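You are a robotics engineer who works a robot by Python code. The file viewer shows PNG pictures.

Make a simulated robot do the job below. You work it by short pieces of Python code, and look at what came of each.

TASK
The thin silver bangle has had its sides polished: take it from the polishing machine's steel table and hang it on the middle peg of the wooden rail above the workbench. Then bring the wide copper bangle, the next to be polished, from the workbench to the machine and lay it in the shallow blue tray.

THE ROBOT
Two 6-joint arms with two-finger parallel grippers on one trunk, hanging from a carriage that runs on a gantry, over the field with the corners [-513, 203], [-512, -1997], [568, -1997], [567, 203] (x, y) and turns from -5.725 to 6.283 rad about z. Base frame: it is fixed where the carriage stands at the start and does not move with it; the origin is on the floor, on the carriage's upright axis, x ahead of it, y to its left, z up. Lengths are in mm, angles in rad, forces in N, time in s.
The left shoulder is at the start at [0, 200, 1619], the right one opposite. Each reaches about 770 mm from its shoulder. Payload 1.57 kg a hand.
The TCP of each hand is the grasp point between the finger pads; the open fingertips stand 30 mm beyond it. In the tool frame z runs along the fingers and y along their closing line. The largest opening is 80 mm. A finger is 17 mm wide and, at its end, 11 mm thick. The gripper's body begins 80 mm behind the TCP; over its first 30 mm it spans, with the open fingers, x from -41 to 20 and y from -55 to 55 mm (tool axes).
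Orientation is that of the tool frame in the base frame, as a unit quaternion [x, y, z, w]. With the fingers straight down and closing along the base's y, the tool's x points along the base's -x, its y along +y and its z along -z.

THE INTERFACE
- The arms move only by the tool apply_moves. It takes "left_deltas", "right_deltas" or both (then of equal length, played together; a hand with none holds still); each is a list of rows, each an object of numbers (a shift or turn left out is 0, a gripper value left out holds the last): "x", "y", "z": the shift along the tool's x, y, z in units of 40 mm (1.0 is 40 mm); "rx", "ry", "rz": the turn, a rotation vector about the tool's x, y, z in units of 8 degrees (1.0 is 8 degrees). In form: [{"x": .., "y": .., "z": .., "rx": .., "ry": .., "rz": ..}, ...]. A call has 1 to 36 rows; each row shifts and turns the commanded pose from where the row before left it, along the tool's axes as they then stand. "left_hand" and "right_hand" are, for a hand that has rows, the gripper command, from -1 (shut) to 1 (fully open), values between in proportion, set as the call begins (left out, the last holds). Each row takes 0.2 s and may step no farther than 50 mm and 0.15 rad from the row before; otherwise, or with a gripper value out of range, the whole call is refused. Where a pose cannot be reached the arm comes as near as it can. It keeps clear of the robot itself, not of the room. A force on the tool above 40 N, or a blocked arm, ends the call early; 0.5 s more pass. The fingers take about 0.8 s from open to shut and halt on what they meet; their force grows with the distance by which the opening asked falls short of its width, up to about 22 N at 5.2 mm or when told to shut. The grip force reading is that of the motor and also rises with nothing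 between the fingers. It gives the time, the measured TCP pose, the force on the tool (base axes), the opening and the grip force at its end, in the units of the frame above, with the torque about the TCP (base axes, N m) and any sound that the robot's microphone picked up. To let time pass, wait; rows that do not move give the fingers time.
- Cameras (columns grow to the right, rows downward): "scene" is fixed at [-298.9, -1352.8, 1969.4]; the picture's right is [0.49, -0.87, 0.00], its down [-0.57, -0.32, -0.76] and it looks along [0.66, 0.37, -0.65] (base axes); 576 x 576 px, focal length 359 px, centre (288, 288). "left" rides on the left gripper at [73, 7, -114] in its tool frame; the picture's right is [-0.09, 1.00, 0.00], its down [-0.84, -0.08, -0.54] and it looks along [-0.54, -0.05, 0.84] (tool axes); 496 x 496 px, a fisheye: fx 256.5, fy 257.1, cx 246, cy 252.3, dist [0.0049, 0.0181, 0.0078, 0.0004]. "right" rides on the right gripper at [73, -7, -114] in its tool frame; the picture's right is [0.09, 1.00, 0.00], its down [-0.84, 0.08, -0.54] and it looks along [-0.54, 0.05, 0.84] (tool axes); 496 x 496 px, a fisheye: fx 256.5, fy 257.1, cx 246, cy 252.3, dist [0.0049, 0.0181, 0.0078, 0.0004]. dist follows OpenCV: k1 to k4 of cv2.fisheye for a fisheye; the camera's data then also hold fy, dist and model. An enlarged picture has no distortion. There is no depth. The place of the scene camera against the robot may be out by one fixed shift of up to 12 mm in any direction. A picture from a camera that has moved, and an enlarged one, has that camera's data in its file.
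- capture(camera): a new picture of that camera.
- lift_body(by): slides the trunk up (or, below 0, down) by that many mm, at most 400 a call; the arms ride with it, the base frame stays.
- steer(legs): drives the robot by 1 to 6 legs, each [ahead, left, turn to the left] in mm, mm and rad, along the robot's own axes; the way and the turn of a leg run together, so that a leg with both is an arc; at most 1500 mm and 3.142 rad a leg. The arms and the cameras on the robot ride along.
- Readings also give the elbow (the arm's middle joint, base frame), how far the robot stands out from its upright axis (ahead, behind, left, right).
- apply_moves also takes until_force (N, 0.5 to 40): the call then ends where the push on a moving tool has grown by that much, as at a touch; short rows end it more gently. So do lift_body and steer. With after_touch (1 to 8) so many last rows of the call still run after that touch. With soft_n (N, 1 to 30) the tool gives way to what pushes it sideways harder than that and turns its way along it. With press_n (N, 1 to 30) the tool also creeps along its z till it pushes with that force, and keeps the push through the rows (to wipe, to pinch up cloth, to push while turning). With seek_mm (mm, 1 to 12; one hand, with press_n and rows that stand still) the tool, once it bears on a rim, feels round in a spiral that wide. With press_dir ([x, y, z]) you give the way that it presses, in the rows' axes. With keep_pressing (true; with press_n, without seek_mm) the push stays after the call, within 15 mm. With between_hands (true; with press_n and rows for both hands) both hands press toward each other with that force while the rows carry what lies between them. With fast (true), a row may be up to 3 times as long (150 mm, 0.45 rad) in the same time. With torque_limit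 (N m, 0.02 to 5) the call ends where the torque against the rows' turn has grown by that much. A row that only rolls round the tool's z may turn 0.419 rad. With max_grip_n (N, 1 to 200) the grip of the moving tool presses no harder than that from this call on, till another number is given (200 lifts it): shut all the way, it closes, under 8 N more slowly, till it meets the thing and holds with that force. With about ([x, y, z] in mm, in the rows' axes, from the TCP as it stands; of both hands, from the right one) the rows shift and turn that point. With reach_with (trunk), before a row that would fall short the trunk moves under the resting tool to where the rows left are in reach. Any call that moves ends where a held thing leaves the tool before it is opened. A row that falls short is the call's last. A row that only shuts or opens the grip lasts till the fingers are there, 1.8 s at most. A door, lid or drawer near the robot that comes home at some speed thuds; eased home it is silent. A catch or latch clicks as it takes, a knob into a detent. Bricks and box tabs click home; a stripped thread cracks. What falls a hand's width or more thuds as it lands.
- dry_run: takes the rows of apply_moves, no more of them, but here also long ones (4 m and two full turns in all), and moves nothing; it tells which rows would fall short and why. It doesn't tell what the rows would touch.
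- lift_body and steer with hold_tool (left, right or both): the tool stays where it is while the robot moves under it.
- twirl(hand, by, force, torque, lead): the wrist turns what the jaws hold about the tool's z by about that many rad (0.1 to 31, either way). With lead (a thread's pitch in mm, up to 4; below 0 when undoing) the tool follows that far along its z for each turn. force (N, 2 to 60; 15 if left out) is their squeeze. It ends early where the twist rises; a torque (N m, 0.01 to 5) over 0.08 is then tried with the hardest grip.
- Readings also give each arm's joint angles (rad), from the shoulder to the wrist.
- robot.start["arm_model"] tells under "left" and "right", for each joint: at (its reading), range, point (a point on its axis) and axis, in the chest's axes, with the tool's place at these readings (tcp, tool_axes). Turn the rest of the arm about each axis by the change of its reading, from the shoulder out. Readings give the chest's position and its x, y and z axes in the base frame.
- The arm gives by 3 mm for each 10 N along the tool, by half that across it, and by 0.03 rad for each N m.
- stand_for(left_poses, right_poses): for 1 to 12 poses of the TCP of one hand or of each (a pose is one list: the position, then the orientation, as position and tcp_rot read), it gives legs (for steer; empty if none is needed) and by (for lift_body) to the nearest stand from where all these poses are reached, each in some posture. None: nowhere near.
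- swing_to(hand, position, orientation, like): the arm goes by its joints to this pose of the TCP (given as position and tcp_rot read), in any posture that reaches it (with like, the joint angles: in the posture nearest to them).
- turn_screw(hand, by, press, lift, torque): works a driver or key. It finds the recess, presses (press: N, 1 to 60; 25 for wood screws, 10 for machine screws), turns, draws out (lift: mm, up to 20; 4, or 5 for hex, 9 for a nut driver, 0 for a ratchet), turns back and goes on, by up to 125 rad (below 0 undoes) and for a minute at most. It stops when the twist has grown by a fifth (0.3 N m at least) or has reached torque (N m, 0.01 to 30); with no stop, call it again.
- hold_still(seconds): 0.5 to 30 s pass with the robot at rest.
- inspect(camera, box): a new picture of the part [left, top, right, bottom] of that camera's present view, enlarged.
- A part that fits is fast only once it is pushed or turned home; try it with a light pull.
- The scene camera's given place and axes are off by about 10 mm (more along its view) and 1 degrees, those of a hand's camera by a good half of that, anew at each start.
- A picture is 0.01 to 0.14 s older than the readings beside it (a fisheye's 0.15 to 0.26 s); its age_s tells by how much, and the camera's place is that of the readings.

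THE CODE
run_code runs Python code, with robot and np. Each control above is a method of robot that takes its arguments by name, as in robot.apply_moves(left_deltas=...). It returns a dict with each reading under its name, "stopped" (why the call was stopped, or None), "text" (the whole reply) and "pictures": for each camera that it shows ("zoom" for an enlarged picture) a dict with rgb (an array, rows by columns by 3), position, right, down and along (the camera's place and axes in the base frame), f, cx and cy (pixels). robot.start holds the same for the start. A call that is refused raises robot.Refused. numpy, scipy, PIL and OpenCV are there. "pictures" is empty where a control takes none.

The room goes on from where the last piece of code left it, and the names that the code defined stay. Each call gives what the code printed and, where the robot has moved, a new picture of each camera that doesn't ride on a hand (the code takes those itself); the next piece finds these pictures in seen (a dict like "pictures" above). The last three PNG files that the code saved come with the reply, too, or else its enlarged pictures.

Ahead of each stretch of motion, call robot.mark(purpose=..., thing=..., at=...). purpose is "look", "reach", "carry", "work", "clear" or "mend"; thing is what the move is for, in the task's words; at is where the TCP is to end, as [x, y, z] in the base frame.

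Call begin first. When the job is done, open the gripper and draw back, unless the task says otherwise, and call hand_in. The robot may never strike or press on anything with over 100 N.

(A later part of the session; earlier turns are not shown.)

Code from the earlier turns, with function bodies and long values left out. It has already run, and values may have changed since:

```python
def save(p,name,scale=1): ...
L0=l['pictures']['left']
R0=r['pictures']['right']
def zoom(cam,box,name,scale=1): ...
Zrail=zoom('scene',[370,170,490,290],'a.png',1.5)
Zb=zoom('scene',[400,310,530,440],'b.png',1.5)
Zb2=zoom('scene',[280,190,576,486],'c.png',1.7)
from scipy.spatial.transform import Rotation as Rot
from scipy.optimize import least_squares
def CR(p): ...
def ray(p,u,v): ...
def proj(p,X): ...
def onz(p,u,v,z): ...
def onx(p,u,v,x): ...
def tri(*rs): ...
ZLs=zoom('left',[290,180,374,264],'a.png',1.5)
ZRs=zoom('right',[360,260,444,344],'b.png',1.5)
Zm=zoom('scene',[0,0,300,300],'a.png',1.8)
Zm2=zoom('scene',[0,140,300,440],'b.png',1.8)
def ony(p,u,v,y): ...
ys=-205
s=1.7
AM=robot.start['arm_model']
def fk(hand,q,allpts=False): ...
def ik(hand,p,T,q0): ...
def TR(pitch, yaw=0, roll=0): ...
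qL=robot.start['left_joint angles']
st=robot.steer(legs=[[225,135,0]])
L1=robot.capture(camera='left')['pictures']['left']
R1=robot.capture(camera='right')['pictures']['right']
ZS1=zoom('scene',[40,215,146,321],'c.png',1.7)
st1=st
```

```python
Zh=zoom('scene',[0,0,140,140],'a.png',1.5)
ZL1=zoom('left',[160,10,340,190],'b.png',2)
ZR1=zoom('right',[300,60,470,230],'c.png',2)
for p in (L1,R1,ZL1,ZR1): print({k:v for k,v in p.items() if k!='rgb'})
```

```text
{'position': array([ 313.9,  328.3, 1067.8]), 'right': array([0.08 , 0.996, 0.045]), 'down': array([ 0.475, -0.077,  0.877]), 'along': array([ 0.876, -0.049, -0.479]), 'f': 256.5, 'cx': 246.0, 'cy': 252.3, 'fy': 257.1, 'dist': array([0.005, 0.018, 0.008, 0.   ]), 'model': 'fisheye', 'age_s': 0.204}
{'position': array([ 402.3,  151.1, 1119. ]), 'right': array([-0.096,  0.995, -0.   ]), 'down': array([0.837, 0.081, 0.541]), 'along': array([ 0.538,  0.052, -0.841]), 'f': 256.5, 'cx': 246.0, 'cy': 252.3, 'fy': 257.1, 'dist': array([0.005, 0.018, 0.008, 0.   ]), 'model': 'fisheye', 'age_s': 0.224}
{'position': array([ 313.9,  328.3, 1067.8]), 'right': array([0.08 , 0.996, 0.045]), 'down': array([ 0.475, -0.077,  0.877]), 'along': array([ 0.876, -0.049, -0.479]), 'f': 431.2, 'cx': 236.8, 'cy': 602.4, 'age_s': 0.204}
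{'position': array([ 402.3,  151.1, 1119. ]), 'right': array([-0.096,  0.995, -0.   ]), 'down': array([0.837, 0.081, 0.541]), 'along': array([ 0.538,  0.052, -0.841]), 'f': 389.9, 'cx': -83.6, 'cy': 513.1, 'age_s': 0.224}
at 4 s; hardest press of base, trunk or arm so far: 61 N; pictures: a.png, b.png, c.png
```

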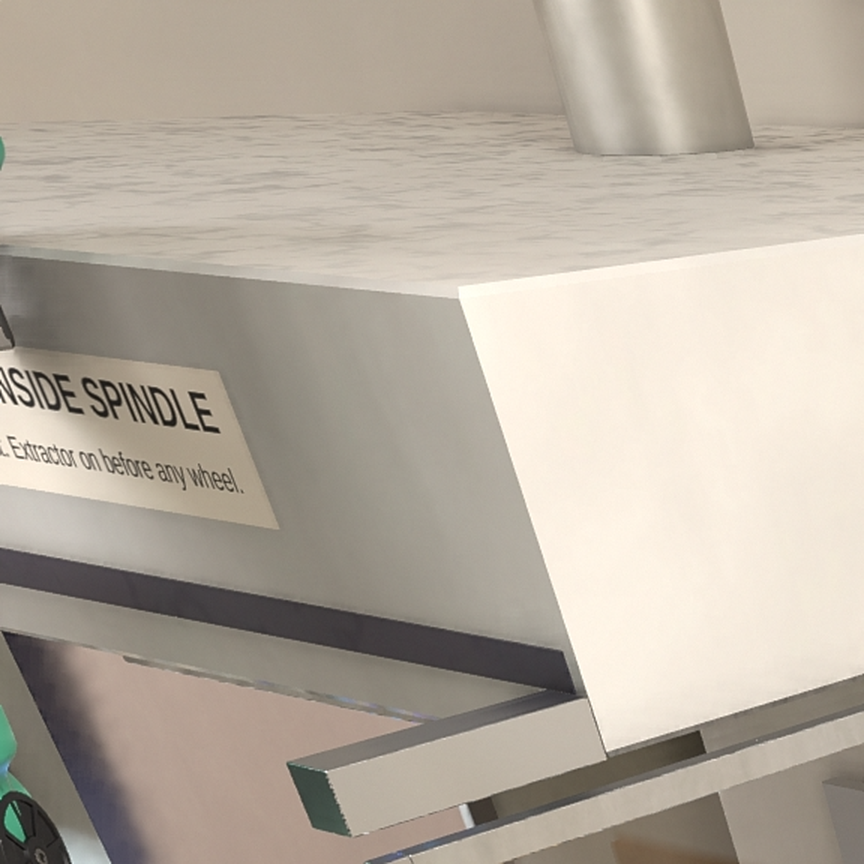

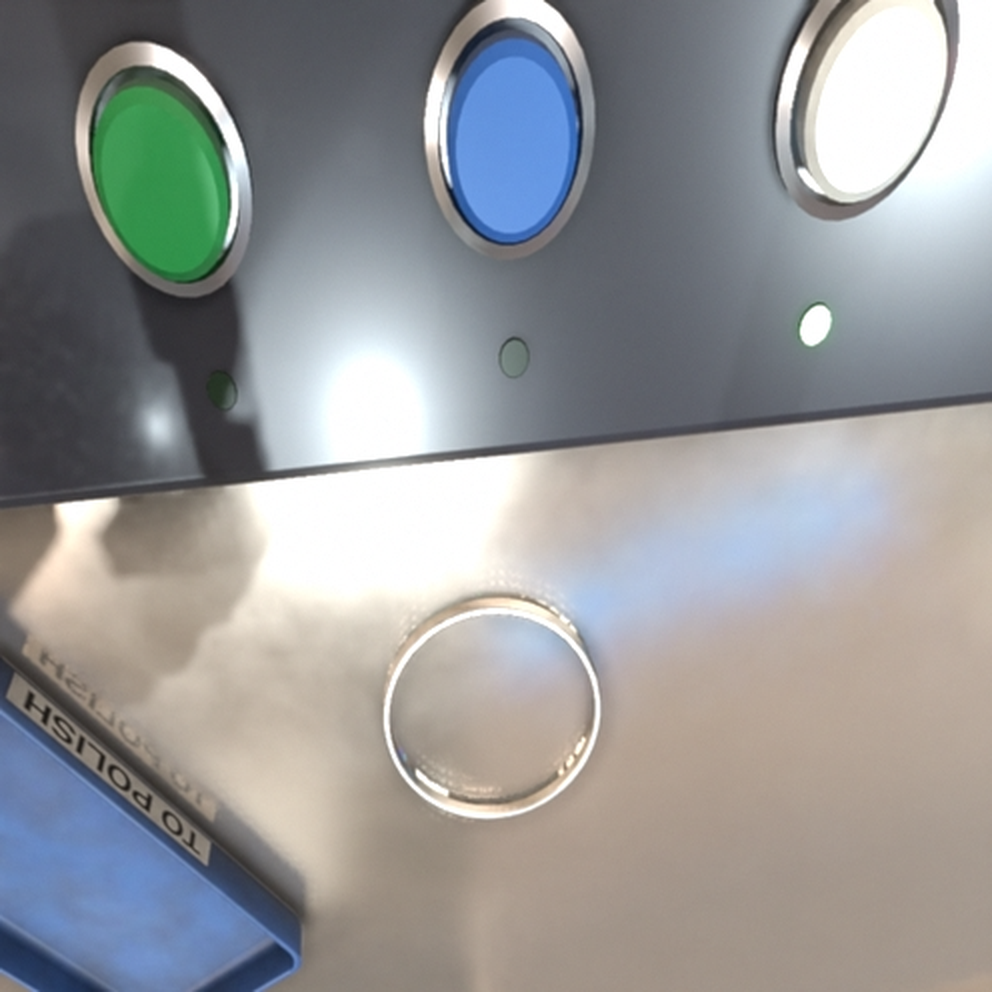

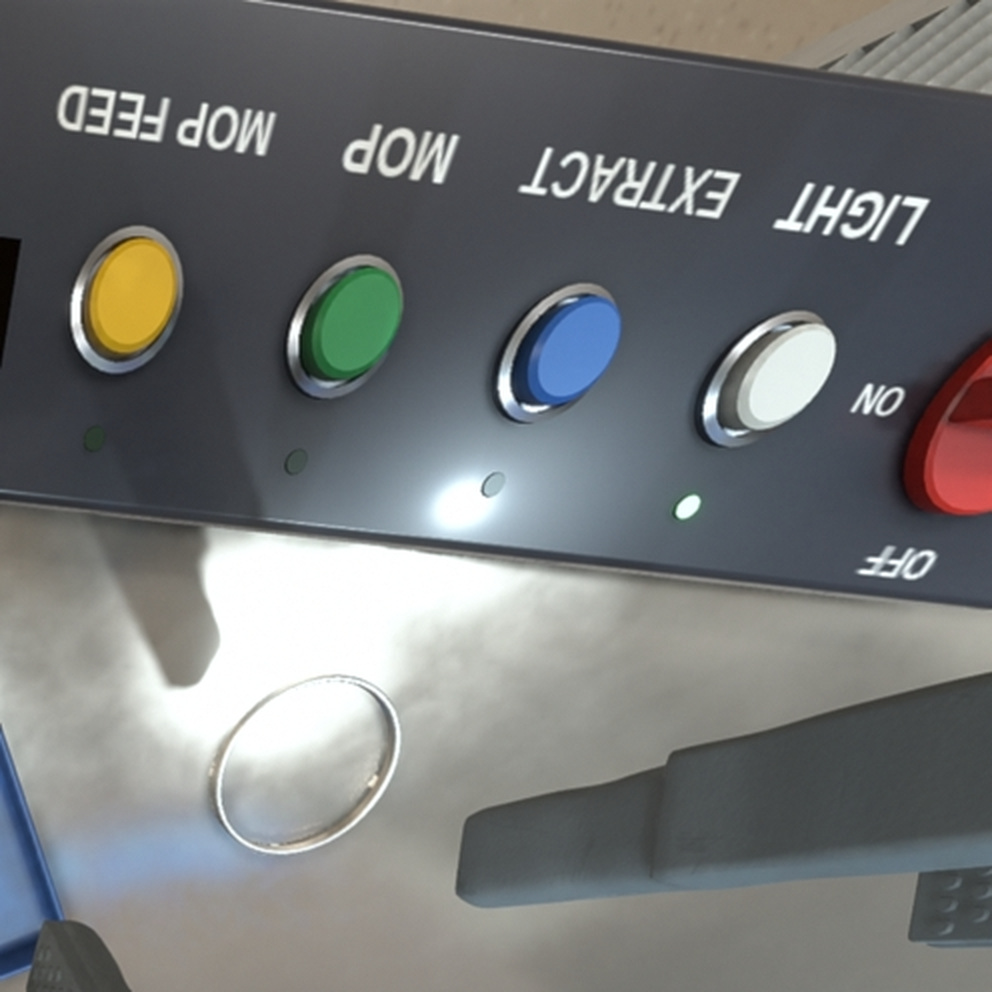

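```python
def corr(p,d):
    # d: shift (cam axes), rotvec (cam axes)
    q=dict(p);R=CR(p);U,_,Vt=np.linalg.svd(R);R=U@Vt
    q['position']=np.array(p['position'])+R@d[:3];R2=R@Rot.from_rotvec(d[3:]).as_matrix()
    q['right'],q['down'],q['along']=R2.T;return q
obs=[] # (point, cam, view, pic, u,v, sigma)
def O(n,cam,view,p,s,u,v,sig=1.0): obs.append((n,cam,view,p,(u+.5)/s-.5,(v+.5)/s-.5,sig))
for n,u,v in [('dMOP',153,242),('dEXT',494,214),('bMOP',188,173),('bEXT',564,144)]: O(n,'L','L0',ZLs,1.5,u,v,1.5)
for n,u,v in [('dFEED',102,99),('dMOP',348,117),('dEXT',590,136),('bMOP',436,37)]: O(n,'R','R0',ZRs,1.5,u,v,1.5)
for n,u,v in [('dMOP',221,390),('dEXT',514,357),('dLIGHT',815,324),('bMOP',159,181),('bEXT',512,142)]: O(n,'L','L1',ZL1,2,u,v)
for n,u,v in [('dFEED',94,438),('dMOP',296,461),('dEXT',493,484),('dLIGHT',688,506),('bMOP',357,319),('bEXT',574,348)]: O(n,'R','R1',ZR1,2,u,v)
for n,u,v in [('dFEED',345,664),('dMOP',271,630),('dEXT',201,596),('dLIGHT',131,562),('bMOP',217,649),('bEXT',147,615),('ringS',527,657),('ringG',612,619),('bLAP',546,811),('bSPI',628,851),('bBOB',711,892)]: O(n,'S','S',ZS1,1.7,u,v)
for n,u,v in [('ringS',453,449),('ringG',447,478),('bLAP',241,421),('bSPI',175,432),('bBOB',118,441),('dLIGHT',770,400)]: O(n,'L','L0',L0,2,u,v,.8)
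for n,u,v in [('ringG',615,620),('bLAP',464,472),('bBOB',268,458),('dLIGHT',918,542)]: O(n,'R','R0',R0,2,u,v,.8)
for n,u,v in [('ringS',198,257),('ringG',217,314),('dFEED',249,146)]: O(n,'L','L1',L1,2,u,v,.8)
for n,u,v in [('ringS',506,268),('ringG',481,343),('bLAP',257,104),('bSPI',161,117),('bBOB',79,134)]: O(n,'R','R1',R1,2,u,v,.8)
def pose(st,h): return np.array(st[h+'_position'],float),Rot.from_quat(st[h+'_tcp_rot']).as_matrix()
pR,TRr=pose(st1,'right');pL,TL=pose(st1,'left')
known=[(pR+TRr@[0,-49,30],'S','S',ZS1,552/1.7,421/1.7,3),(pR+TRr@[0,40,30],'S','S',ZS1,439/1.7,372/1.7,3),(pL+TL@[0,-49,30],'S','S',ZS1,294/1.7,354/1.7,3),(pL+TL@[0,-47,30],'R','R1',ZR1,461/2,858/2,4)]
# circle points on the top rim (mid of bright line)
circ=[('L','L1',ZL1,2,[(386,708),(598,702),(497,611),(493,816),(420,636),(570,637),(410,778),(568,778)]),
('R','R1',ZR1,2,[(335,678),(399,740),(283,851),(217,785),(270,699),(362,813)]),
('R','R0',ZRs,1.5,[(214,365),(457,305),(375,256),(295,417),(275,286),(400,386)]),
('L','L0',ZLs,1.5,[(360,324),(466,378),(400,456),(290,334)]),
('S','S',ZS1,1.7,[(304,556),(430,529),(385,508),(347,580),(340,520),(400,566)])]
names=sorted(set(o[0] for o in obs));views=['L0','R0','L1','R1']
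X0={n:tri(*[ray(o[3],o[4],o[5]) for o in obs if o[0]==n])[0] for n in names}
def unpack(x):
    C={'L':x[0:6],'R':x[6:12],'S':x[12:18]};V={v:x[18+6*i:24+6*i] for i,v in enumerate(views)};V['S']=np.zeros(6)
    k=18+6*len(views);P={n:x[k+3*i:k+3*i+3] for i,n in enumerate(names)}
    return C,V,P,x[-4:]
def res(x):
    C,V,P,c=unpack(x);r=[]
    for n,cam,view,p,u,v,s in obs: r+=list((proj(corr(p,C[cam]+V[view]),P[n])[0]-[u,v])/s)
    for X,cam,view,p,u,v,s in known: r+=list((proj(corr(p,C[cam]+V[view]),X)[0]-[u,v])/s)
    for cam,view,p,s,uv in circ:
        q=corr(p,C[cam]+V[view])
        for u,v in uv: r.append((np.linalg.norm(onz(q,(u+.5)/s-.5,(v+.5)/s-.5,c[2])[:2]-c[:2])-c[3])/(1.5 if cam=='S' else .7))
    for k in 'LR': r+=list(C[k][:3]/3)+list(C[k][3:]/.007)
    r+=list(C['S'][:3]/10)+list(C['S'][3:]/.012)
    for v in views: r+=list(V[v][:3]/.7)+list(V[v][3:]/.002)
    for g in (['dFEED','dMOP','dEXT','dLIGHT'],['bMOP','bEXT','bLAP','bSPI','bBOB']):
        zs=np.array([P[n][2] for n in g]);r+=list((zs-zs.mean())/.5)
    return np.array(r)
x0=np.r_[np.zeros(18+6*len(views)),np.concatenate([X0[n] for n in names]),460,335,818,33]
sol=least_squares(res,x0,x_scale='jac');C,V,P,c=unpack(sol.x)
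sd=np.sqrt(np.diag(np.linalg.inv(sol.jac.T@sol.jac)))
print(sol.cost,len(sol.fun),C,V,P,c,sd[:18],sd[-4:],sep='\n')
cS=lambda p:corr(p,C['S']);cL=lambda p:corr(p,C['L']);cRr=lambda p:corr(p,C['R'])
zt=c[2]-5
print('table corner',onz(cS(Zm2),458/1.8,680/1.8,zt),onz(cS(Zm2),872/1.8,333/1.8,zt))
for y in (-230,-245):
  print([ony(cS(Zh),u/1.5,v/1.5,y) for u,v in [(459,287),(609,755),(328,770),(352,836)]])
print(onx(cS(Zh),3/1.5,150/1.5,430),onx(cS(Zh),14/1.5,345/1.5,430),onz(cS(Zh),0,247/1.5,1840))
```

```text
30.93196791681472
185
{'L': array([ 1.616, -1.856, -7.14 , -0.003,  0.003, -0.008]), 'R': array([ 2.688,  2.877,  1.132, -0.001, -0.015,  0.   ]), 'S': array([-6.415, -6.893,  2.722,  0.007, -0.001,  0.003])}
{'L0': array([-0.412, -0.038,  0.068, -0.001, -0.001, -0.001]), 'R0': array([ 0.248,  0.094, -0.185,  0.001,  0.001, -0.   ]), 'L1': array([ 0.5  , -0.063, -0.457,  0.001,  0.001,  0.   ]), 'R1': array([-0.101,  0.063,  0.246, -0.001, -0.002,  0.   ]), 'S': array([0., 0., 0., 0., 0., 0.])}
{'bBOB': array([346.915, -98.04 , 845.313]), 'bEXT': array([349.534, 343.017, 845.376]), 'bLAP': array([347.702,  22.742, 845.059]), 'bMOP': array([348.959, 282.963, 845.68 ]), 'bSPI': array([347.599, -37.461, 845.16 ]), 'dEXT': array([378.876, 343.095, 836.151]), 'dFEED': array([378.538, 223.415, 836.479]), 'dLIGHT': array([379.09 , 403.109, 836.603]), 'dMOP': array([378.612, 283.091, 836.493]), 'ringG': array([484.529, 149.763, 820.575]), 'ringS': array([438.397, 160.547, 822.89 ])}
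[467.761 334.682 816.163  32.139]
[1.824 1.706 1.52  0.004 0.003 0.003 1.666 1.274 1.801 0.004 0.003 0.003 5.972 5.997 8.095 0.004 0.003 0.004]
[1.336 1.9   1.906 0.19 ]
table corner [ 289.592 -245.113  811.163] [1215.77  -253.306  811.163]
[array([ 469.305, -230.   , 1839.871]), array([ 468.27 , -230.   , 1638.879]), array([ 324.51 , -230.   , 1667.477]), array([ 323.287, -230.   , 1638.347])]
[array([ 458.996, -245.   , 1841.661]), array([ 457.975, -245.   , 1643.375]), array([ 316.151, -245.   , 1671.589]), array([ 314.945, -245.   , 1642.851])]
[ 430.      20.865 1885.05 ] [ 430.      85.559 1802.979] [ 460.427  118.221 1840.   ]
at 4 s; hardest press of base, trunk or arm so far: 61 N; pictures: none, as the robot has not moved
```

```python
def leg(a,b):
    th=b[2]-a[2];c_,s_=np.cos(a[2]),np.sin(a[2])
    d=np.array([[c_,s_],[-s_,c_]])@(np.array(b[:2])-np.array(a[:2]))
    if abs(th)>1e-4:
        M=np.array([[np.sin(th),-(1-np.cos(th))],[1-np.cos(th),np.sin(th)]])/th;d=np.linalg.solve(M,d)
    return [float(d[0]),float(d[1]),float(th)]
HD=-0.49
lg=leg(st['robot x, y, heading'],[155,158,HD]);print(lg)
robot.mark(purpose='mend',thing='head clear of the machine hood',at=[451,227,1003])
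st=robot.steer(legs=[lg])
print(st['text'])
L2=robot.capture(camera='left')['pictures']['left'];R2=robot.capture(camera='right')['pictures']['right']
save(L2,'l.png',2);save(R2,'r.png',2);st2=st
```

```text
[-55.77110337633753, 18.88305798243547, -0.495]
time_s: 5.6
left_position: [450.3, 221.2, 1003.4]
left_tcp_rot: [0.238, 0.939, -0.061, 0.24]
left_wrist_force: [-0.5, 0.2, 0.3]
left_moment: [0.02, 0.02, 0.02]
left_opening: 80.2
left_finger_force: 0.1
left_joint angles: [-0.002, -0.351, 0.0, 1.454, -0.002, -0.602, 0.002]
left_elbow: [188.1, 367.3, 1339.8]
right_position: [409.1, 56.5, 1004.7]
right_tcp_rot: [0.245, 0.969, 0.0, 0.0]
right_wrist_force: [0.6, 0.1, 0.2]
right_moment: [-0.03, 0.0, 0.03]
right_opening: 80.1
right_finger_force: 0.2
right_joint angles: [-0.709, 0.545, 0.0, 0.415, 0.0, -0.96, 0.707]
right_elbow: [240.2, 20.8, 1391.7]
trunk travel left (down, up): [-632.0, 4.0]
robot x, y, heading: [151.3, 154.9, -0.499]
stands out: [324.0, 133.0, 263.0, 289.0]
chest position: [152.9, 156.0, 1633.7]
chest axes: [[0.8792, -0.4765, 0.0001], [0.4765, 0.8792, 0.0], [-0.0001, 0.0001, 1.0]]
hardest press of base, trunk or arm so far: 61 N
stops so far: 1
at 6 s; hardest press of base, trunk or arm so far: 61 N; pictures: scene, l.png, r.png
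```

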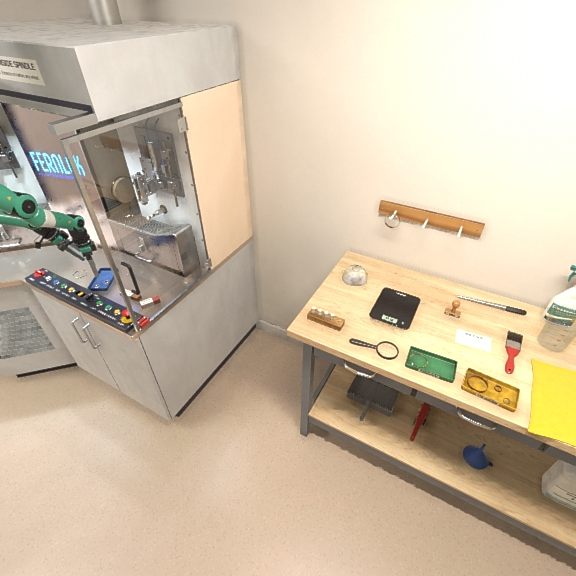

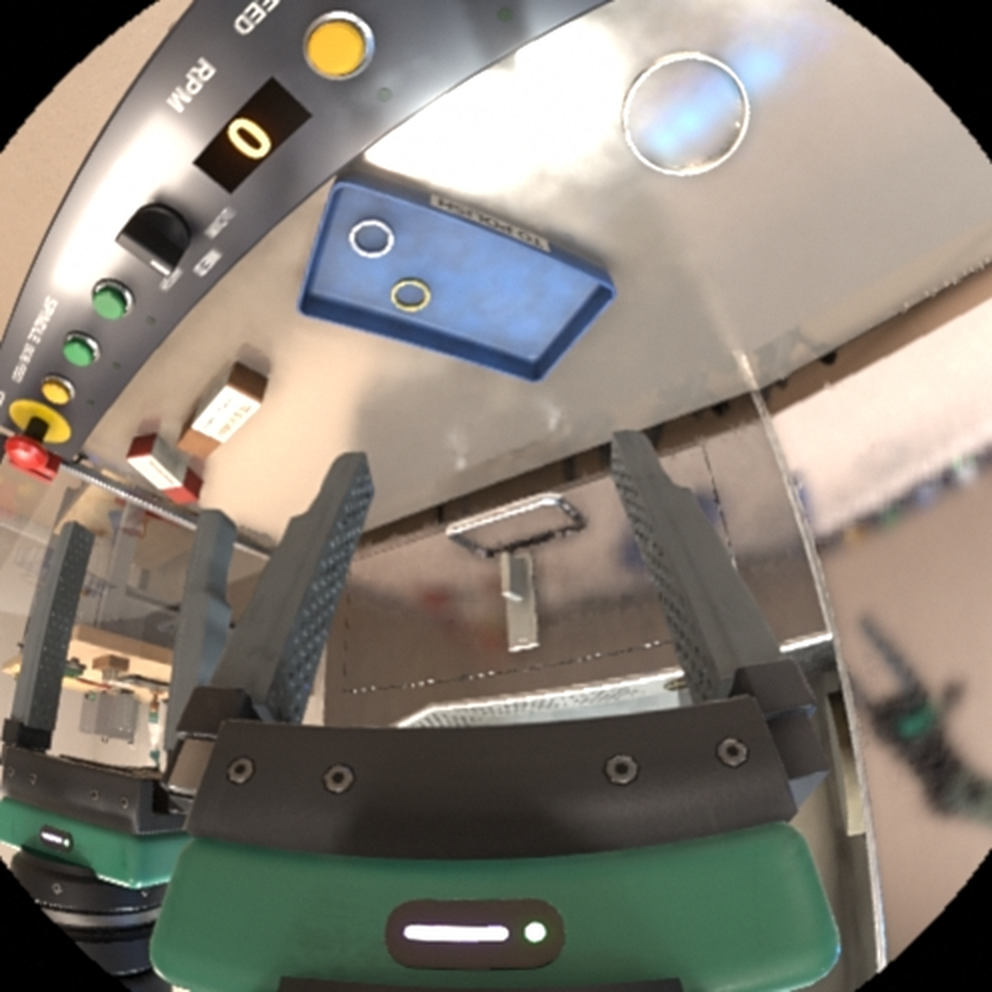

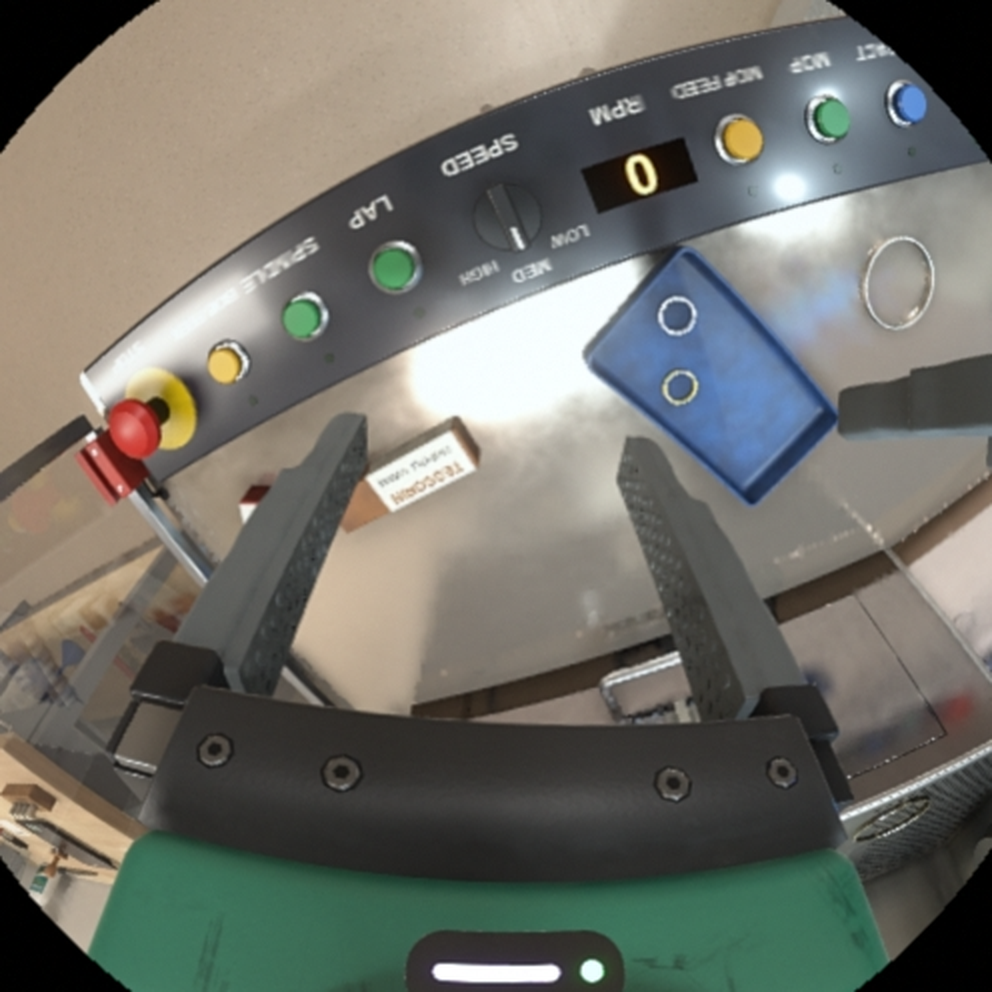

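```python
ZL2=zoom('left',[140,70,320,250],'a.png',2)
ZL2b=zoom('left',[300,15,385,100],'b.png',1.5)
ZR2=zoom('right',[280,110,430,260],'c.png',2)
def chest(st): return np.array(st['chest position'],float),Rot.from_matrix(np.array(st['chest axes']).T).as_matrix()
def rows_from(p0,T0,poses):
    out=[]
    for p,T in poses:
        d=T0.T@(p-p0)/40;r=Rot.from_matrix(T0.T@T).as_rotvec()/np.radians(8)
        out.append(dict(zip(['x','y','z','rx','ry','rz'],map(float,np.r_[d,r]))));p0,T0=p,T
    return out
def ease(n):
    t=np.arange(1,n+1)/n;return 0.35*t+0.65*(3*t**2-2*t**3)
def line(p0,T0,p1,T1,n):
    rv=Rot.from_matrix(T1@T0.T).as_rotvec()
    return [(p0+(np.array(p1)-p0)*s,Rot.from_rotvec(rv*s).as_matrix()@T0) for s in ease(n)]
def wfk(st,h,q):
    cp,cR=chest(st);p,T=fk(h,q);return cp+cR@p,Rot.from_matrix(cR@T).as_matrix()
def wik(st,h,p,T,q0=None):
    cp,cR=chest(st);return ik(h,cR.T@(np.array(p)-cp),cR.T@T,st[h+'_joint angles'] if q0 is None else q0)
def jpath(st,h,q1,n,p1=None,T1=None):
    q0=np.array(st[h+'_joint angles']);p0,T0=pose(st,h)
    a,A=wfk(st,h,q0);b,B=wfk(st,h,q1)
    if p1 is None: p1,T1=b,B
    e0,e1=p0-a,np.array(p1)-b;r0=Rot.from_matrix(T0@A.T).as_rotvec();r1=Rot.from_matrix(T1@B.T).as_rotvec()
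    out=[]
    for s in ease(n):
        p,T=wfk(st,h,q0+(q1-q0)*s);out.append((p+e0*(1-s)+e1*s,Rot.from_rotvec(r0*(1-s)+r1*s).as_matrix()@T))
    return out
def rowmax(rows):
    a=np.array([[r[k] for k in ['x','y','z','rx','ry','rz']] for r in rows]);return np.linalg.norm(a[:,:3],axis=1).max()*40,np.linalg.norm(a[:,3:],axis=1).max()*np.radians(8)
tgt=np.array([467.8,334.7,935]);q1,e=wik(st,'left',tgt,TR(0));print(q1,e)
qRp=np.array([-0.6,-0.55,0,1.9,0,-0.55,0.0]);print(fk('right',qRp,True),wfk(st,'right',qRp))
n=12
PL=jpath(st,'left',q1,n,tgt,TR(0));PR=jpath(st,'right',qRp,n)
print(np.array([np.r_[a[0],b[0]] for a,b in zip(PL,PR)]))
rl=rows_from(*pose(st,'left'),PL);rr=rows_from(*pose(st,'right'),PR);print(rowmax(rl),rowmax(rr))
print(robot.dry_run(left_deltas=rl,right_deltas=rr)['text'])
```

```text
[ 0.511  0.085  0.     0.8   -0.    -0.885 -0.015] 1.987583351090913e-13
(array([ 209.383,  -56.368, -516.703]), array([[-0.575, -0.565,  0.592],
       [-0.393,  0.825,  0.405],
       [-0.717,  0.   , -0.697]]), [array([   0. , -199.6,   95.2]), array([   0. , -199.6,    0. ]), array([ -39.2  , -226.389,  -77.406]), array([-107.118, -272.849, -275.704]), array([ -52.6  , -235.542, -324.886]), array([  76.189, -147.482, -359.915]), array([ 117.627, -119.135, -408.694])]) (array([ 310.176,    6.636, 1117.023]), array([[-0.693, -0.103,  0.713],
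       [-0.072,  0.995,  0.074],
       [-0.717, -0.   , -0.697]]))
[[ 452.615  225.592  998.166  408.343   54.649  999.416]
 [ 455.919  232.475  990.505  406.356   51.654  992.903]
 [ 459.687  241.484  981.396  402.432   47.607  987.492]
 [ 463.406  252.214  971.789  396.062   42.672  985.442]
 [ 466.636  264.187  962.523  387.107   37.106  988.552]
 [ 469.057  276.858  954.259  375.867   31.241  997.838]
 [ 470.502  289.634  947.439  363.038   25.432 1013.31 ]
 [ 470.971  301.904  942.265  349.592   20.013 1033.905]
 [ 470.62   313.075  938.71   336.609   15.257 1057.568]
 [ 469.732  322.593  936.554  325.133   11.361 1081.483]
 [ 468.666  329.956  935.447  316.072    8.455 1102.402]
 [ 467.8    334.7    935.     310.176    6.636 1117.023]]
(np.float64(15.480242873968212), np.float64(0.07736163587592708)) (np.float64(27.40583003479971), np.float64(0.11035570512761718))
every row is in reach
at 6 s; hardest press of base, trunk or arm so far: 61 N; pictures: scene, a.png, b.png, c.png
```

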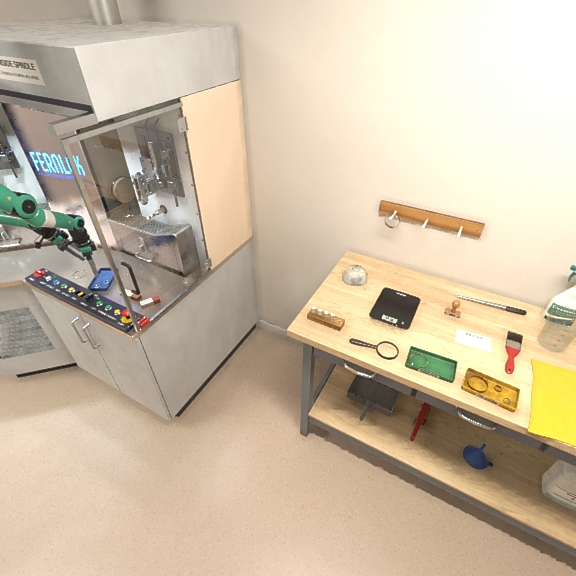

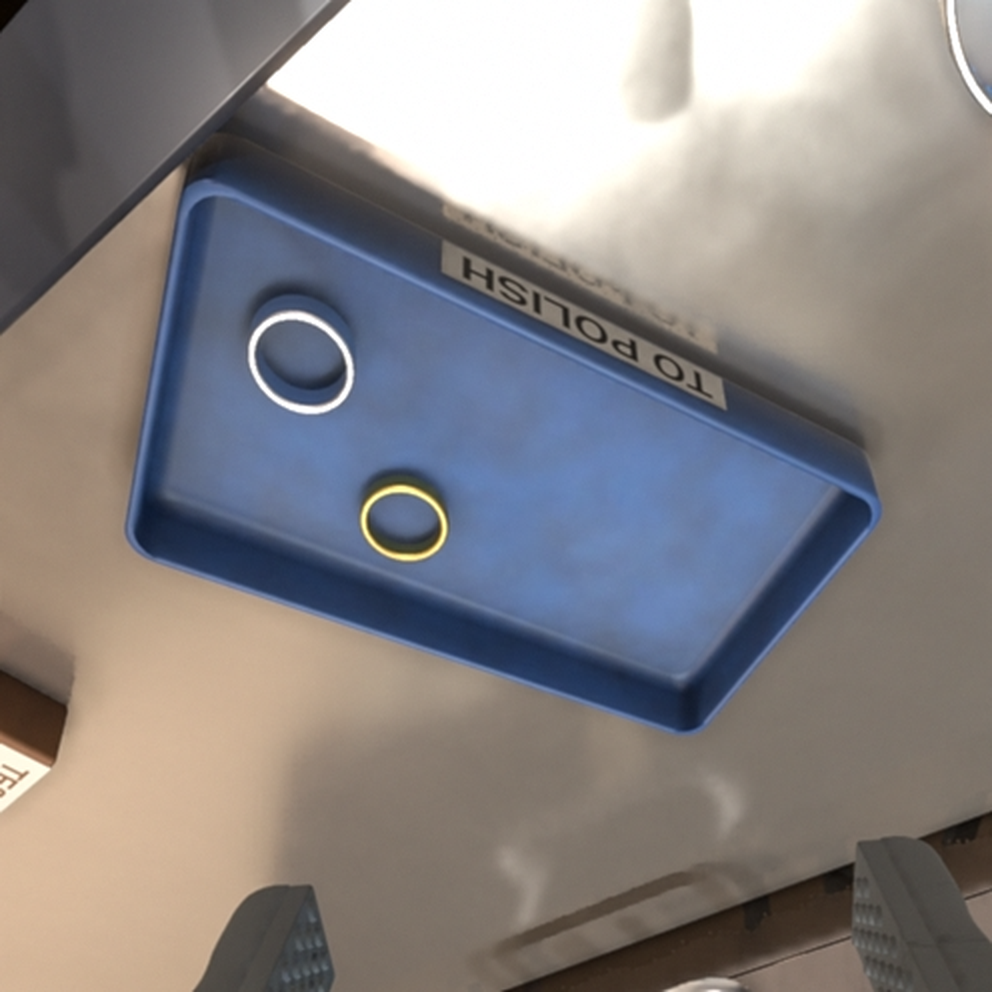

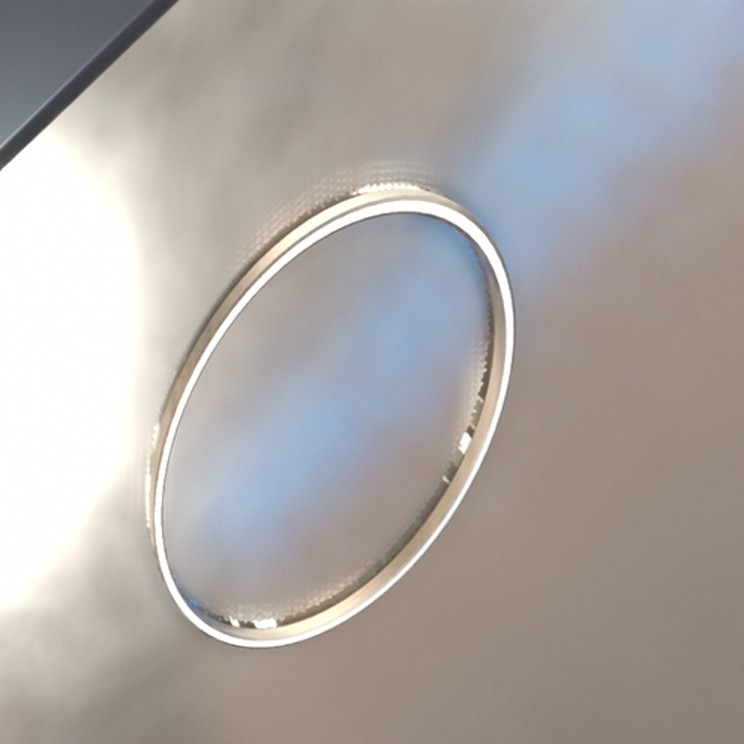

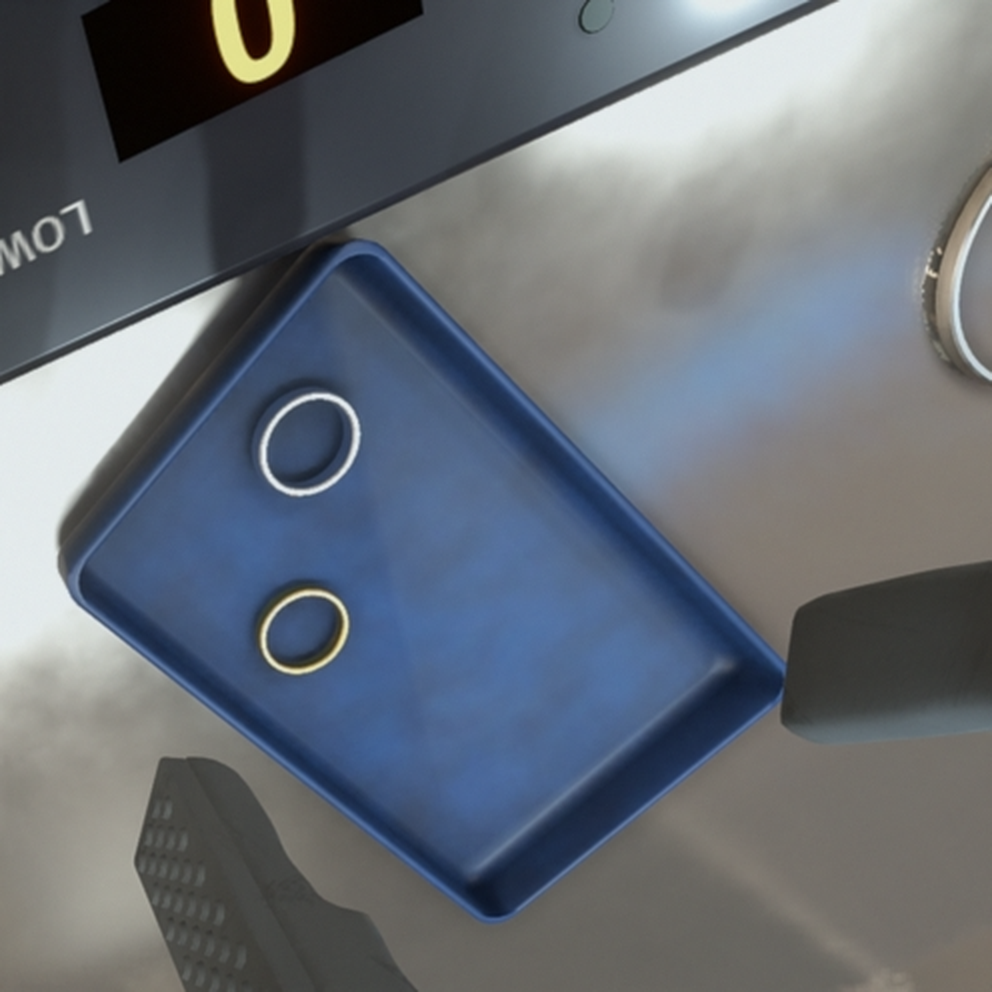

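```python
for n,u,v in [('ringS',301,362),('ringG',404,523)]: O(n,'L','L2',ZL2,2,u,v)
for n,u,v in [('dFEED',384,94),('dMOP',506,14),('bLAP',108,302),('bSPI',77,351)]: O(n,'L','L2',L2,2,u,v,.8)
for n,u,v in [('ringS',309,443),('ringG',302,631),('dFEED',596,14)]: O(n,'R','R2',ZR2,2,u,v)
for n,u,v in [('bLAP',393,269),('bSPI',300,318),('bBOB',223,364),('dEXT',911,152),('dMOP',837,169)]: O(n,'R','R2',R2,2,u,v,.8)
circ.append(('L','L2',ZL2b,1.5,[(405,206),(510,320),(159,520),(258,644),(250,293),(430,541),(470,228),(185,610)]))
def solve():
    global names,views,C,V,P,c,sol
    names=sorted(set(o[0] for o in obs));views=sorted((set(o[2] for o in obs)|set(k[1] for k in circ))-{'S'})
    X0={n:tri(*[ray(o[3],o[4],o[5]) for o in obs if o[0]==n])[0] for n in names}
    x0=np.r_[np.zeros(18+6*len(views)),np.concatenate([X0[n] for n in names]),460,335,818,33]
    sol=least_squares(res,x0,x_scale='jac');C,V,P,c=unpack(sol.x)
    sd=np.sqrt(np.diag(np.linalg.inv(sol.jac.T@sol.jac)))
    print(sol.cost,len(sol.fun),C,c,sd[:18],sd[-4:],sep='\n')
solve()
assert np.linalg.norm(c[:2]-[467.8,334.7])<5
tgt=np.array([c[0],c[1],935]);q1,e=wik(st,'left',tgt,TR(0))
PL=jpath(st,'left',q1,12,tgt,TR(0));rl=rows_from(*pose(st,'left'),PL)
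robot.mark(purpose='reach',thing='thin silver bangle',at=[float(c[0]),float(c[1]),842])
st=robot.apply_moves(left_deltas=rl,right_deltas=rr);print(st['text']);st3=st
L3=robot.capture(camera='left')['pictures']['left'];R3=robot.capture(camera='right')['pictures']['right']
save(L3,'l.png',2)
ZL3=zoom('left',[160,70,340,250],'a.png',2)
ZS3=zoom('scene',[40,215,146,321],'c.png',1.7)
```

```text
37.07690292839138
233
{'L': array([ 0.67 , -1.336, -7.561, -0.004,  0.002, -0.01 ]), 'R': array([ 1.443,  2.97 ,  0.021,  0.001, -0.015,  0.   ]), 'S': array([-3.877, -6.665,  2.122,  0.008, -0.002,  0.002])}
[467.406 333.457 816.764  32.105]
[1.465 1.586 1.182 0.004 0.003 0.003 1.34  1.205 1.449 0.003 0.003 0.003 5.744 5.878 7.88  0.004 0.003 0.003]
[1.148 1.52  1.775 0.178]
time_s: 8.6
left_position: [468.0, 333.8, 935.3]
left_tcp_rot: [0.0, 1.0, 0.0, 0.0]
left_wrist_force: [0.0, -0.6, 1.0]
left_moment: [-0.02, 0.01, -0.02]
left_opening: 80.2
left_finger_force: 0.1
left_joint angles: [0.51, 0.079, 0.0, 0.815, 0.002, -0.894, -0.014]
left_elbow: [302.1, 332.7, 1335.2]
right_position: [309.0, 3.9, 1115.3]
right_tcp_rot: [-0.046, 0.92, 0.019, 0.388]
right_wrist_force: [0.0, 0.7, 0.7]
right_moment: [0.01, -0.01, 0.03]
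right_opening: 80.1
right_finger_force: 0.1
right_joint angles: [-0.579, -0.552, 0.0, 1.899, 0.026, -0.548, -0.035]
right_elbow: [-71.8, -32.0, 1355.0]
left joints allow a turn about the tool's z of: [2.967, -2.967]
right joints allow a turn about the tool's z of: [2.967, -2.967]
trunk travel left (down, up): [-632.0, 4.0]
robot x, y, heading: [151.3, 154.9, -0.499]
stands out: [292.0, 178.0, 359.0, 336.0]
chest position: [152.9, 156.1, 1633.7]
chest axes: [[0.8791, -0.4767, 0.0], [0.4767, 0.8791, 0.0], [0.0, 0.0, 1.0]]
hardest press of base, trunk or arm so far: 61 N
stops so far: 1
at 9 s; hardest press of base, trunk or arm so far: 61 N; pictures: scene, l.png, a.png, c.png
```

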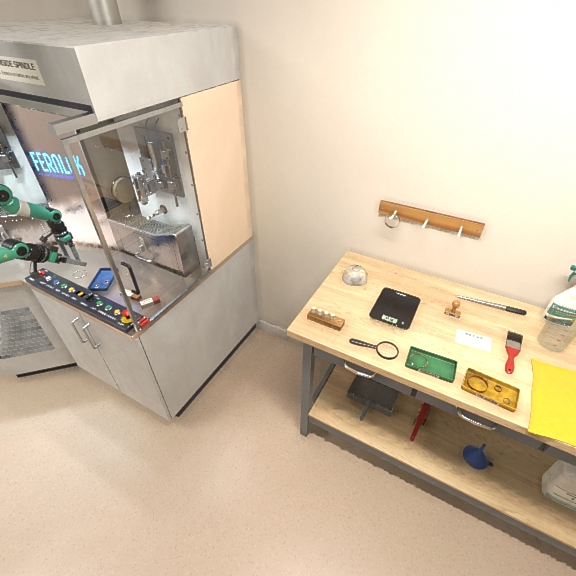

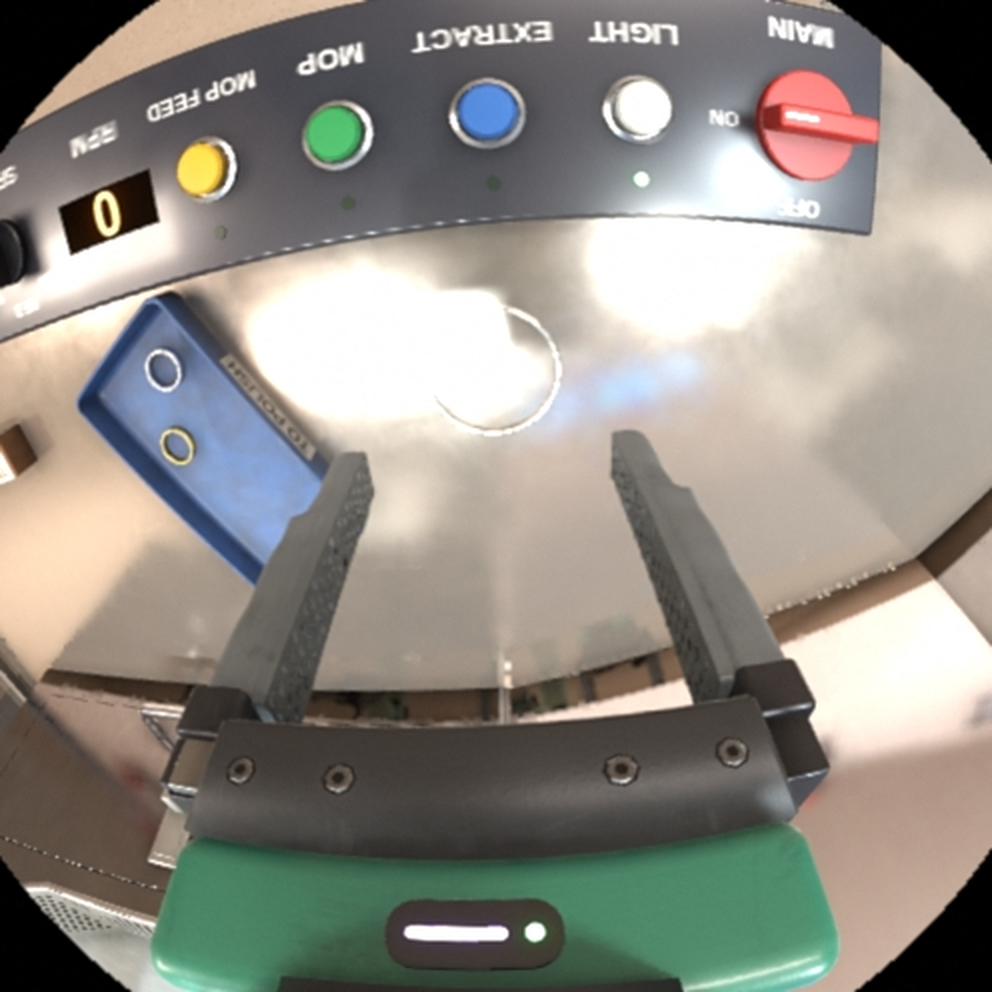

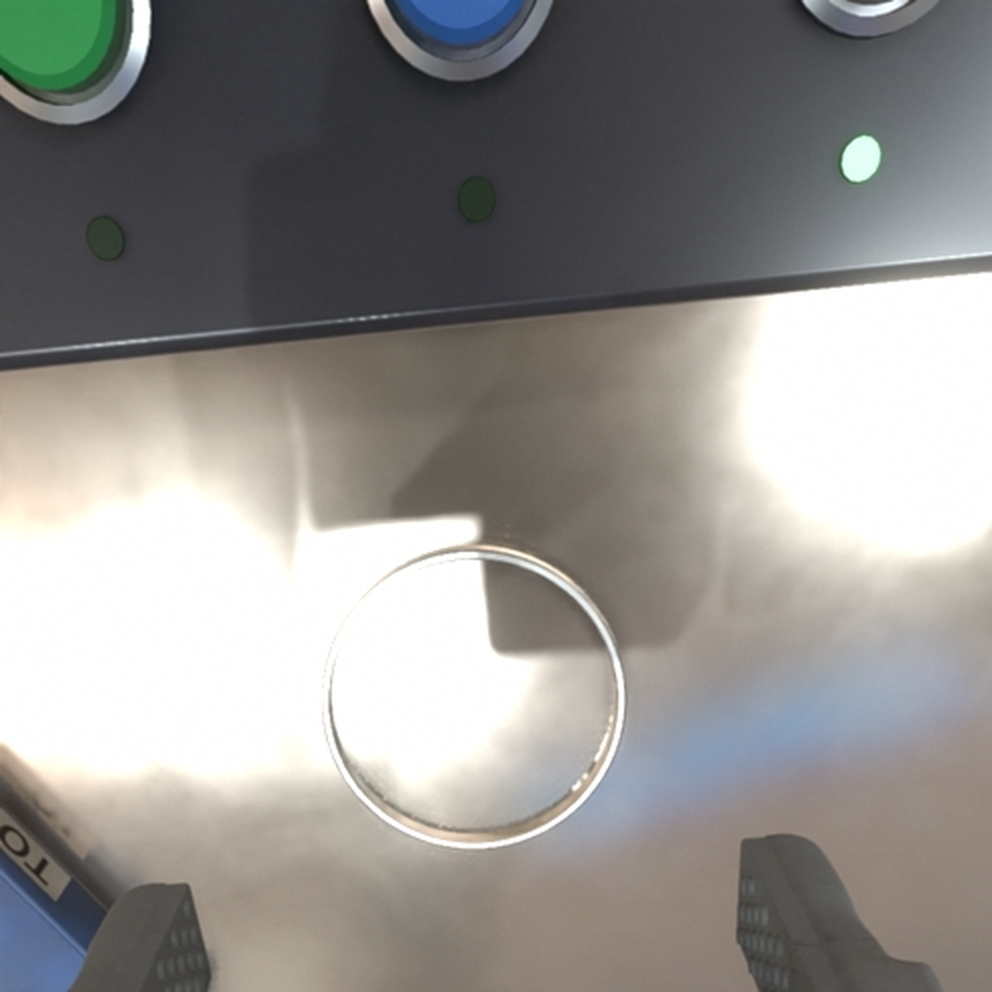

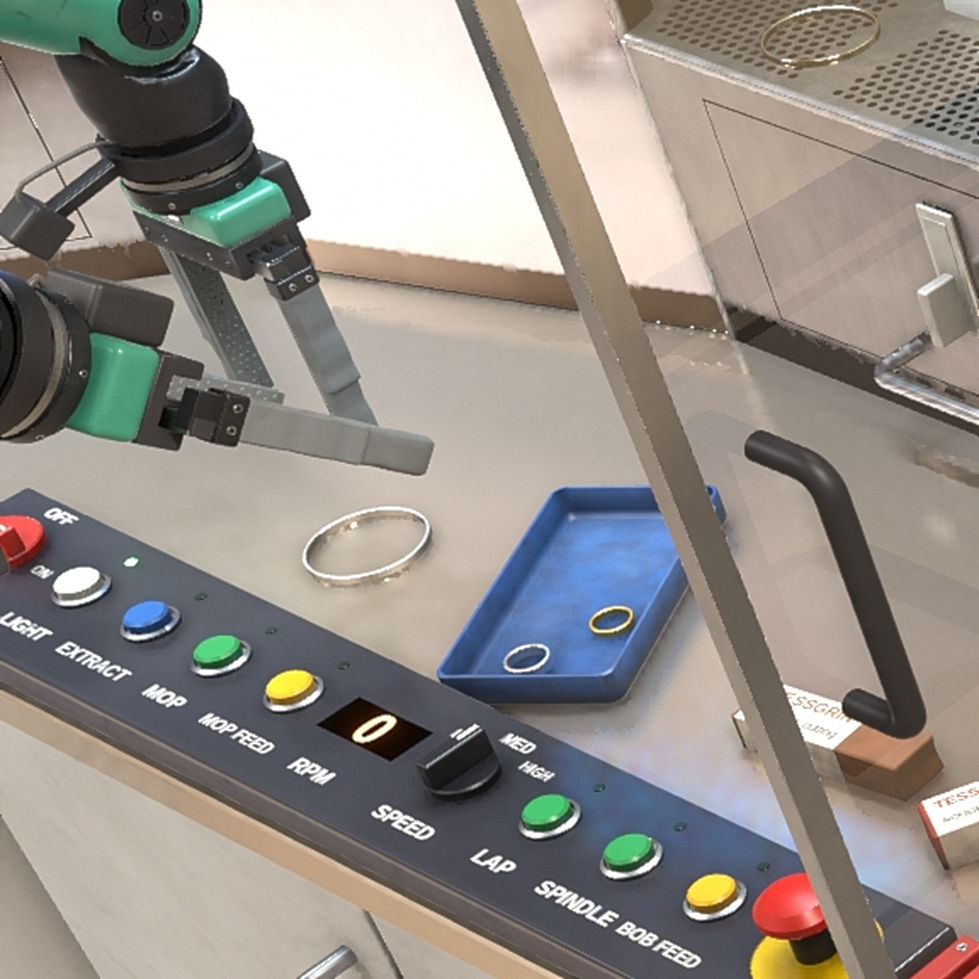

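```python
for n,u,v in [('dMOP',106,238),('dEXT',477,199),('dLIGHT',861,158)]: O(n,'L','L3',ZL3,2,u,v)
for n,u,v in [('dFEED',221,232),('bMOP',333,133),('bEXT',488,109),('ringS',163,370),('ringG',177,446)]: O(n,'L','L3',L3,2,u,v,.8)
circ.append(('L','L3',ZL3,2,[(477,555),(621,695),(474,846),(327,703),(575,591),(582,798),(366,801)]))
solve()
p,T=pose(st,'left')
for x in (8.5,6,0,-6,-8.5):
    print(x,proj(cL(ZL3),[p+T@[x,-40,30],p+T@[x,40,30]]).ravel()*2)
print(T.T@(onz(cL(ZL3),188/2,884/2,p[2]-30)-p),T.T@(onz(cL(ZL3),742/2,840/2,p[2]-30)-p),T.T@(onz(cL(ZL3),211/2,970/2,p[2]-30)-p),T.T@(onz(cL(ZL3),737/2,930/2,p[2]-30)-p))
# bangle height from the low view
for z in (810,811,812,813,c[2]):
    a=np.radians(np.arange(0,360,2));uv=proj(corr(ZRs,C['R']+V['R0']),np.c_[c[0]+33.1*np.cos(a),c[1]+33.1*np.sin(a),0*a+z])*1.5;print(z,uv[uv[:,1].argmin()])
```

```text
40.75830974687783
262
{'L': array([ 1.741, -2.986, -7.334, -0.004,  0.002, -0.009]), 'R': array([ 2.159,  2.372,  1.204,  0.001, -0.014,  0.   ]), 'S': array([-2.347, -5.671, -0.621,  0.008, -0.002,  0.001])}
[468.049 334.942 814.703  32.183]
[1.299 1.297 1.087 0.004 0.003 0.002 1.258 1.141 1.294 0.003 0.003 0.003 5.617 5.827 7.696 0.004 0.003 0.003]
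[1.007 1.285 1.358 0.161]
8.5 [185.142 871.097 734.025 830.211]
6 [188.889 886.27  733.271 846.096]
0 [197.638 921.694 731.512 883.156]
-6 [206.057 955.781 729.821 918.785]
-8.5 [209.472 969.608 729.135 933.227]
[  6.381 -40.049  30.   ] [ 6.865 41.211 30.   ] [ -8.589 -39.778  30.   ] [-8.032 41.162 30.   ]
810 [366.666 240.791]
811 [368.88  243.231]
812 [371.104 245.682]
813 [373.337 248.143]
814.7029468493226 [377.163 252.36 ]
at 9 s; hardest press of base, trunk or arm so far: 61 N; pictures: none, as the robot has not moved
```

```python
def brief(st,h='left'):
    print({k:st[k] for k in ['time_s',h+'_position',h+'_tcp_rot',h+'_wrist_force',h+'_opening',h+'_finger_force',h+'_joint angles','chest position','robot x, y, heading','stands out','stopped']})
    for ln in st['text'].split('\n'):
        if not ln.startswith(('left_','right_','time_s','chest','robot x','stands','trunk travel','left joints','right joints')): print('  ',ln)
robot.mark(purpose='reach',thing='thin silver bangle',at=[468,334.5,841])
st=robot.lift_body(by=-88);brief(st)
assert st['stopped'] is None
ZL4=zoom('left',[160,140,340,320],'a.png',2);st4=st
st=robot.apply_moves(left_deltas=[{'z':2/40,'y':0.6/40}]+[{'z':1/40}]*9+[{'z':-0.8/40}],until_force=3,after_touch=1);brief(st)
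ZL5=zoom('left',[160,140,340,320],'b.png',2)
ZS5=zoom('scene',[40,225,136,321],'c.png',1.7)
```

```text
{'time_s': 10.4, 'left_position': [468.0, 334.3, 848.5], 'left_tcp_rot': [0.0, 1.0, 0.0, 0.0], 'left_wrist_force': [0.1, -0.1, -0.4], 'left_opening': 80.2, 'left_finger_force': 0.1, 'left_joint angles': [0.508, 0.077, 0.0, 0.82, 0.0, -0.899, -0.01], 'chest position': [153.3, 156.1, 1544.7], 'robot x, y, heading': [151.3, 154.9, -0.499], 'stands out': [292.0, 177.0, 359.0, 336.0], 'stopped': None}
   hardest press of base, trunk or arm so far: 61 N
   stops so far: 1
{'time_s': 12.8, 'left_position': [468.0, 334.5, 842.7], 'left_tcp_rot': [0.0, 1.0, 0.0, 0.0], 'left_wrist_force': [-0.4, 0.1, -0.5], 'left_opening': 80.2, 'left_finger_force': 0.1, 'left_joint angles': [0.511, 0.099, 0.0, 0.761, 0.0, -0.859, -0.014], 'chest position': [153.3, 156.1, 1544.7], 'robot x, y, heading': [151.3, 154.9, -0.499], 'stands out': [292.0, 177.0, 360.0, 336.0], 'stopped': None}
   a touch in row 7; it went on from row 11
   hardest press of base, trunk or arm so far: 61 N
   stops so far: 1
at 13 s; hardest press of base, trunk or arm so far: 61 N; pictures: scene, a.png, b.png, c.png
```

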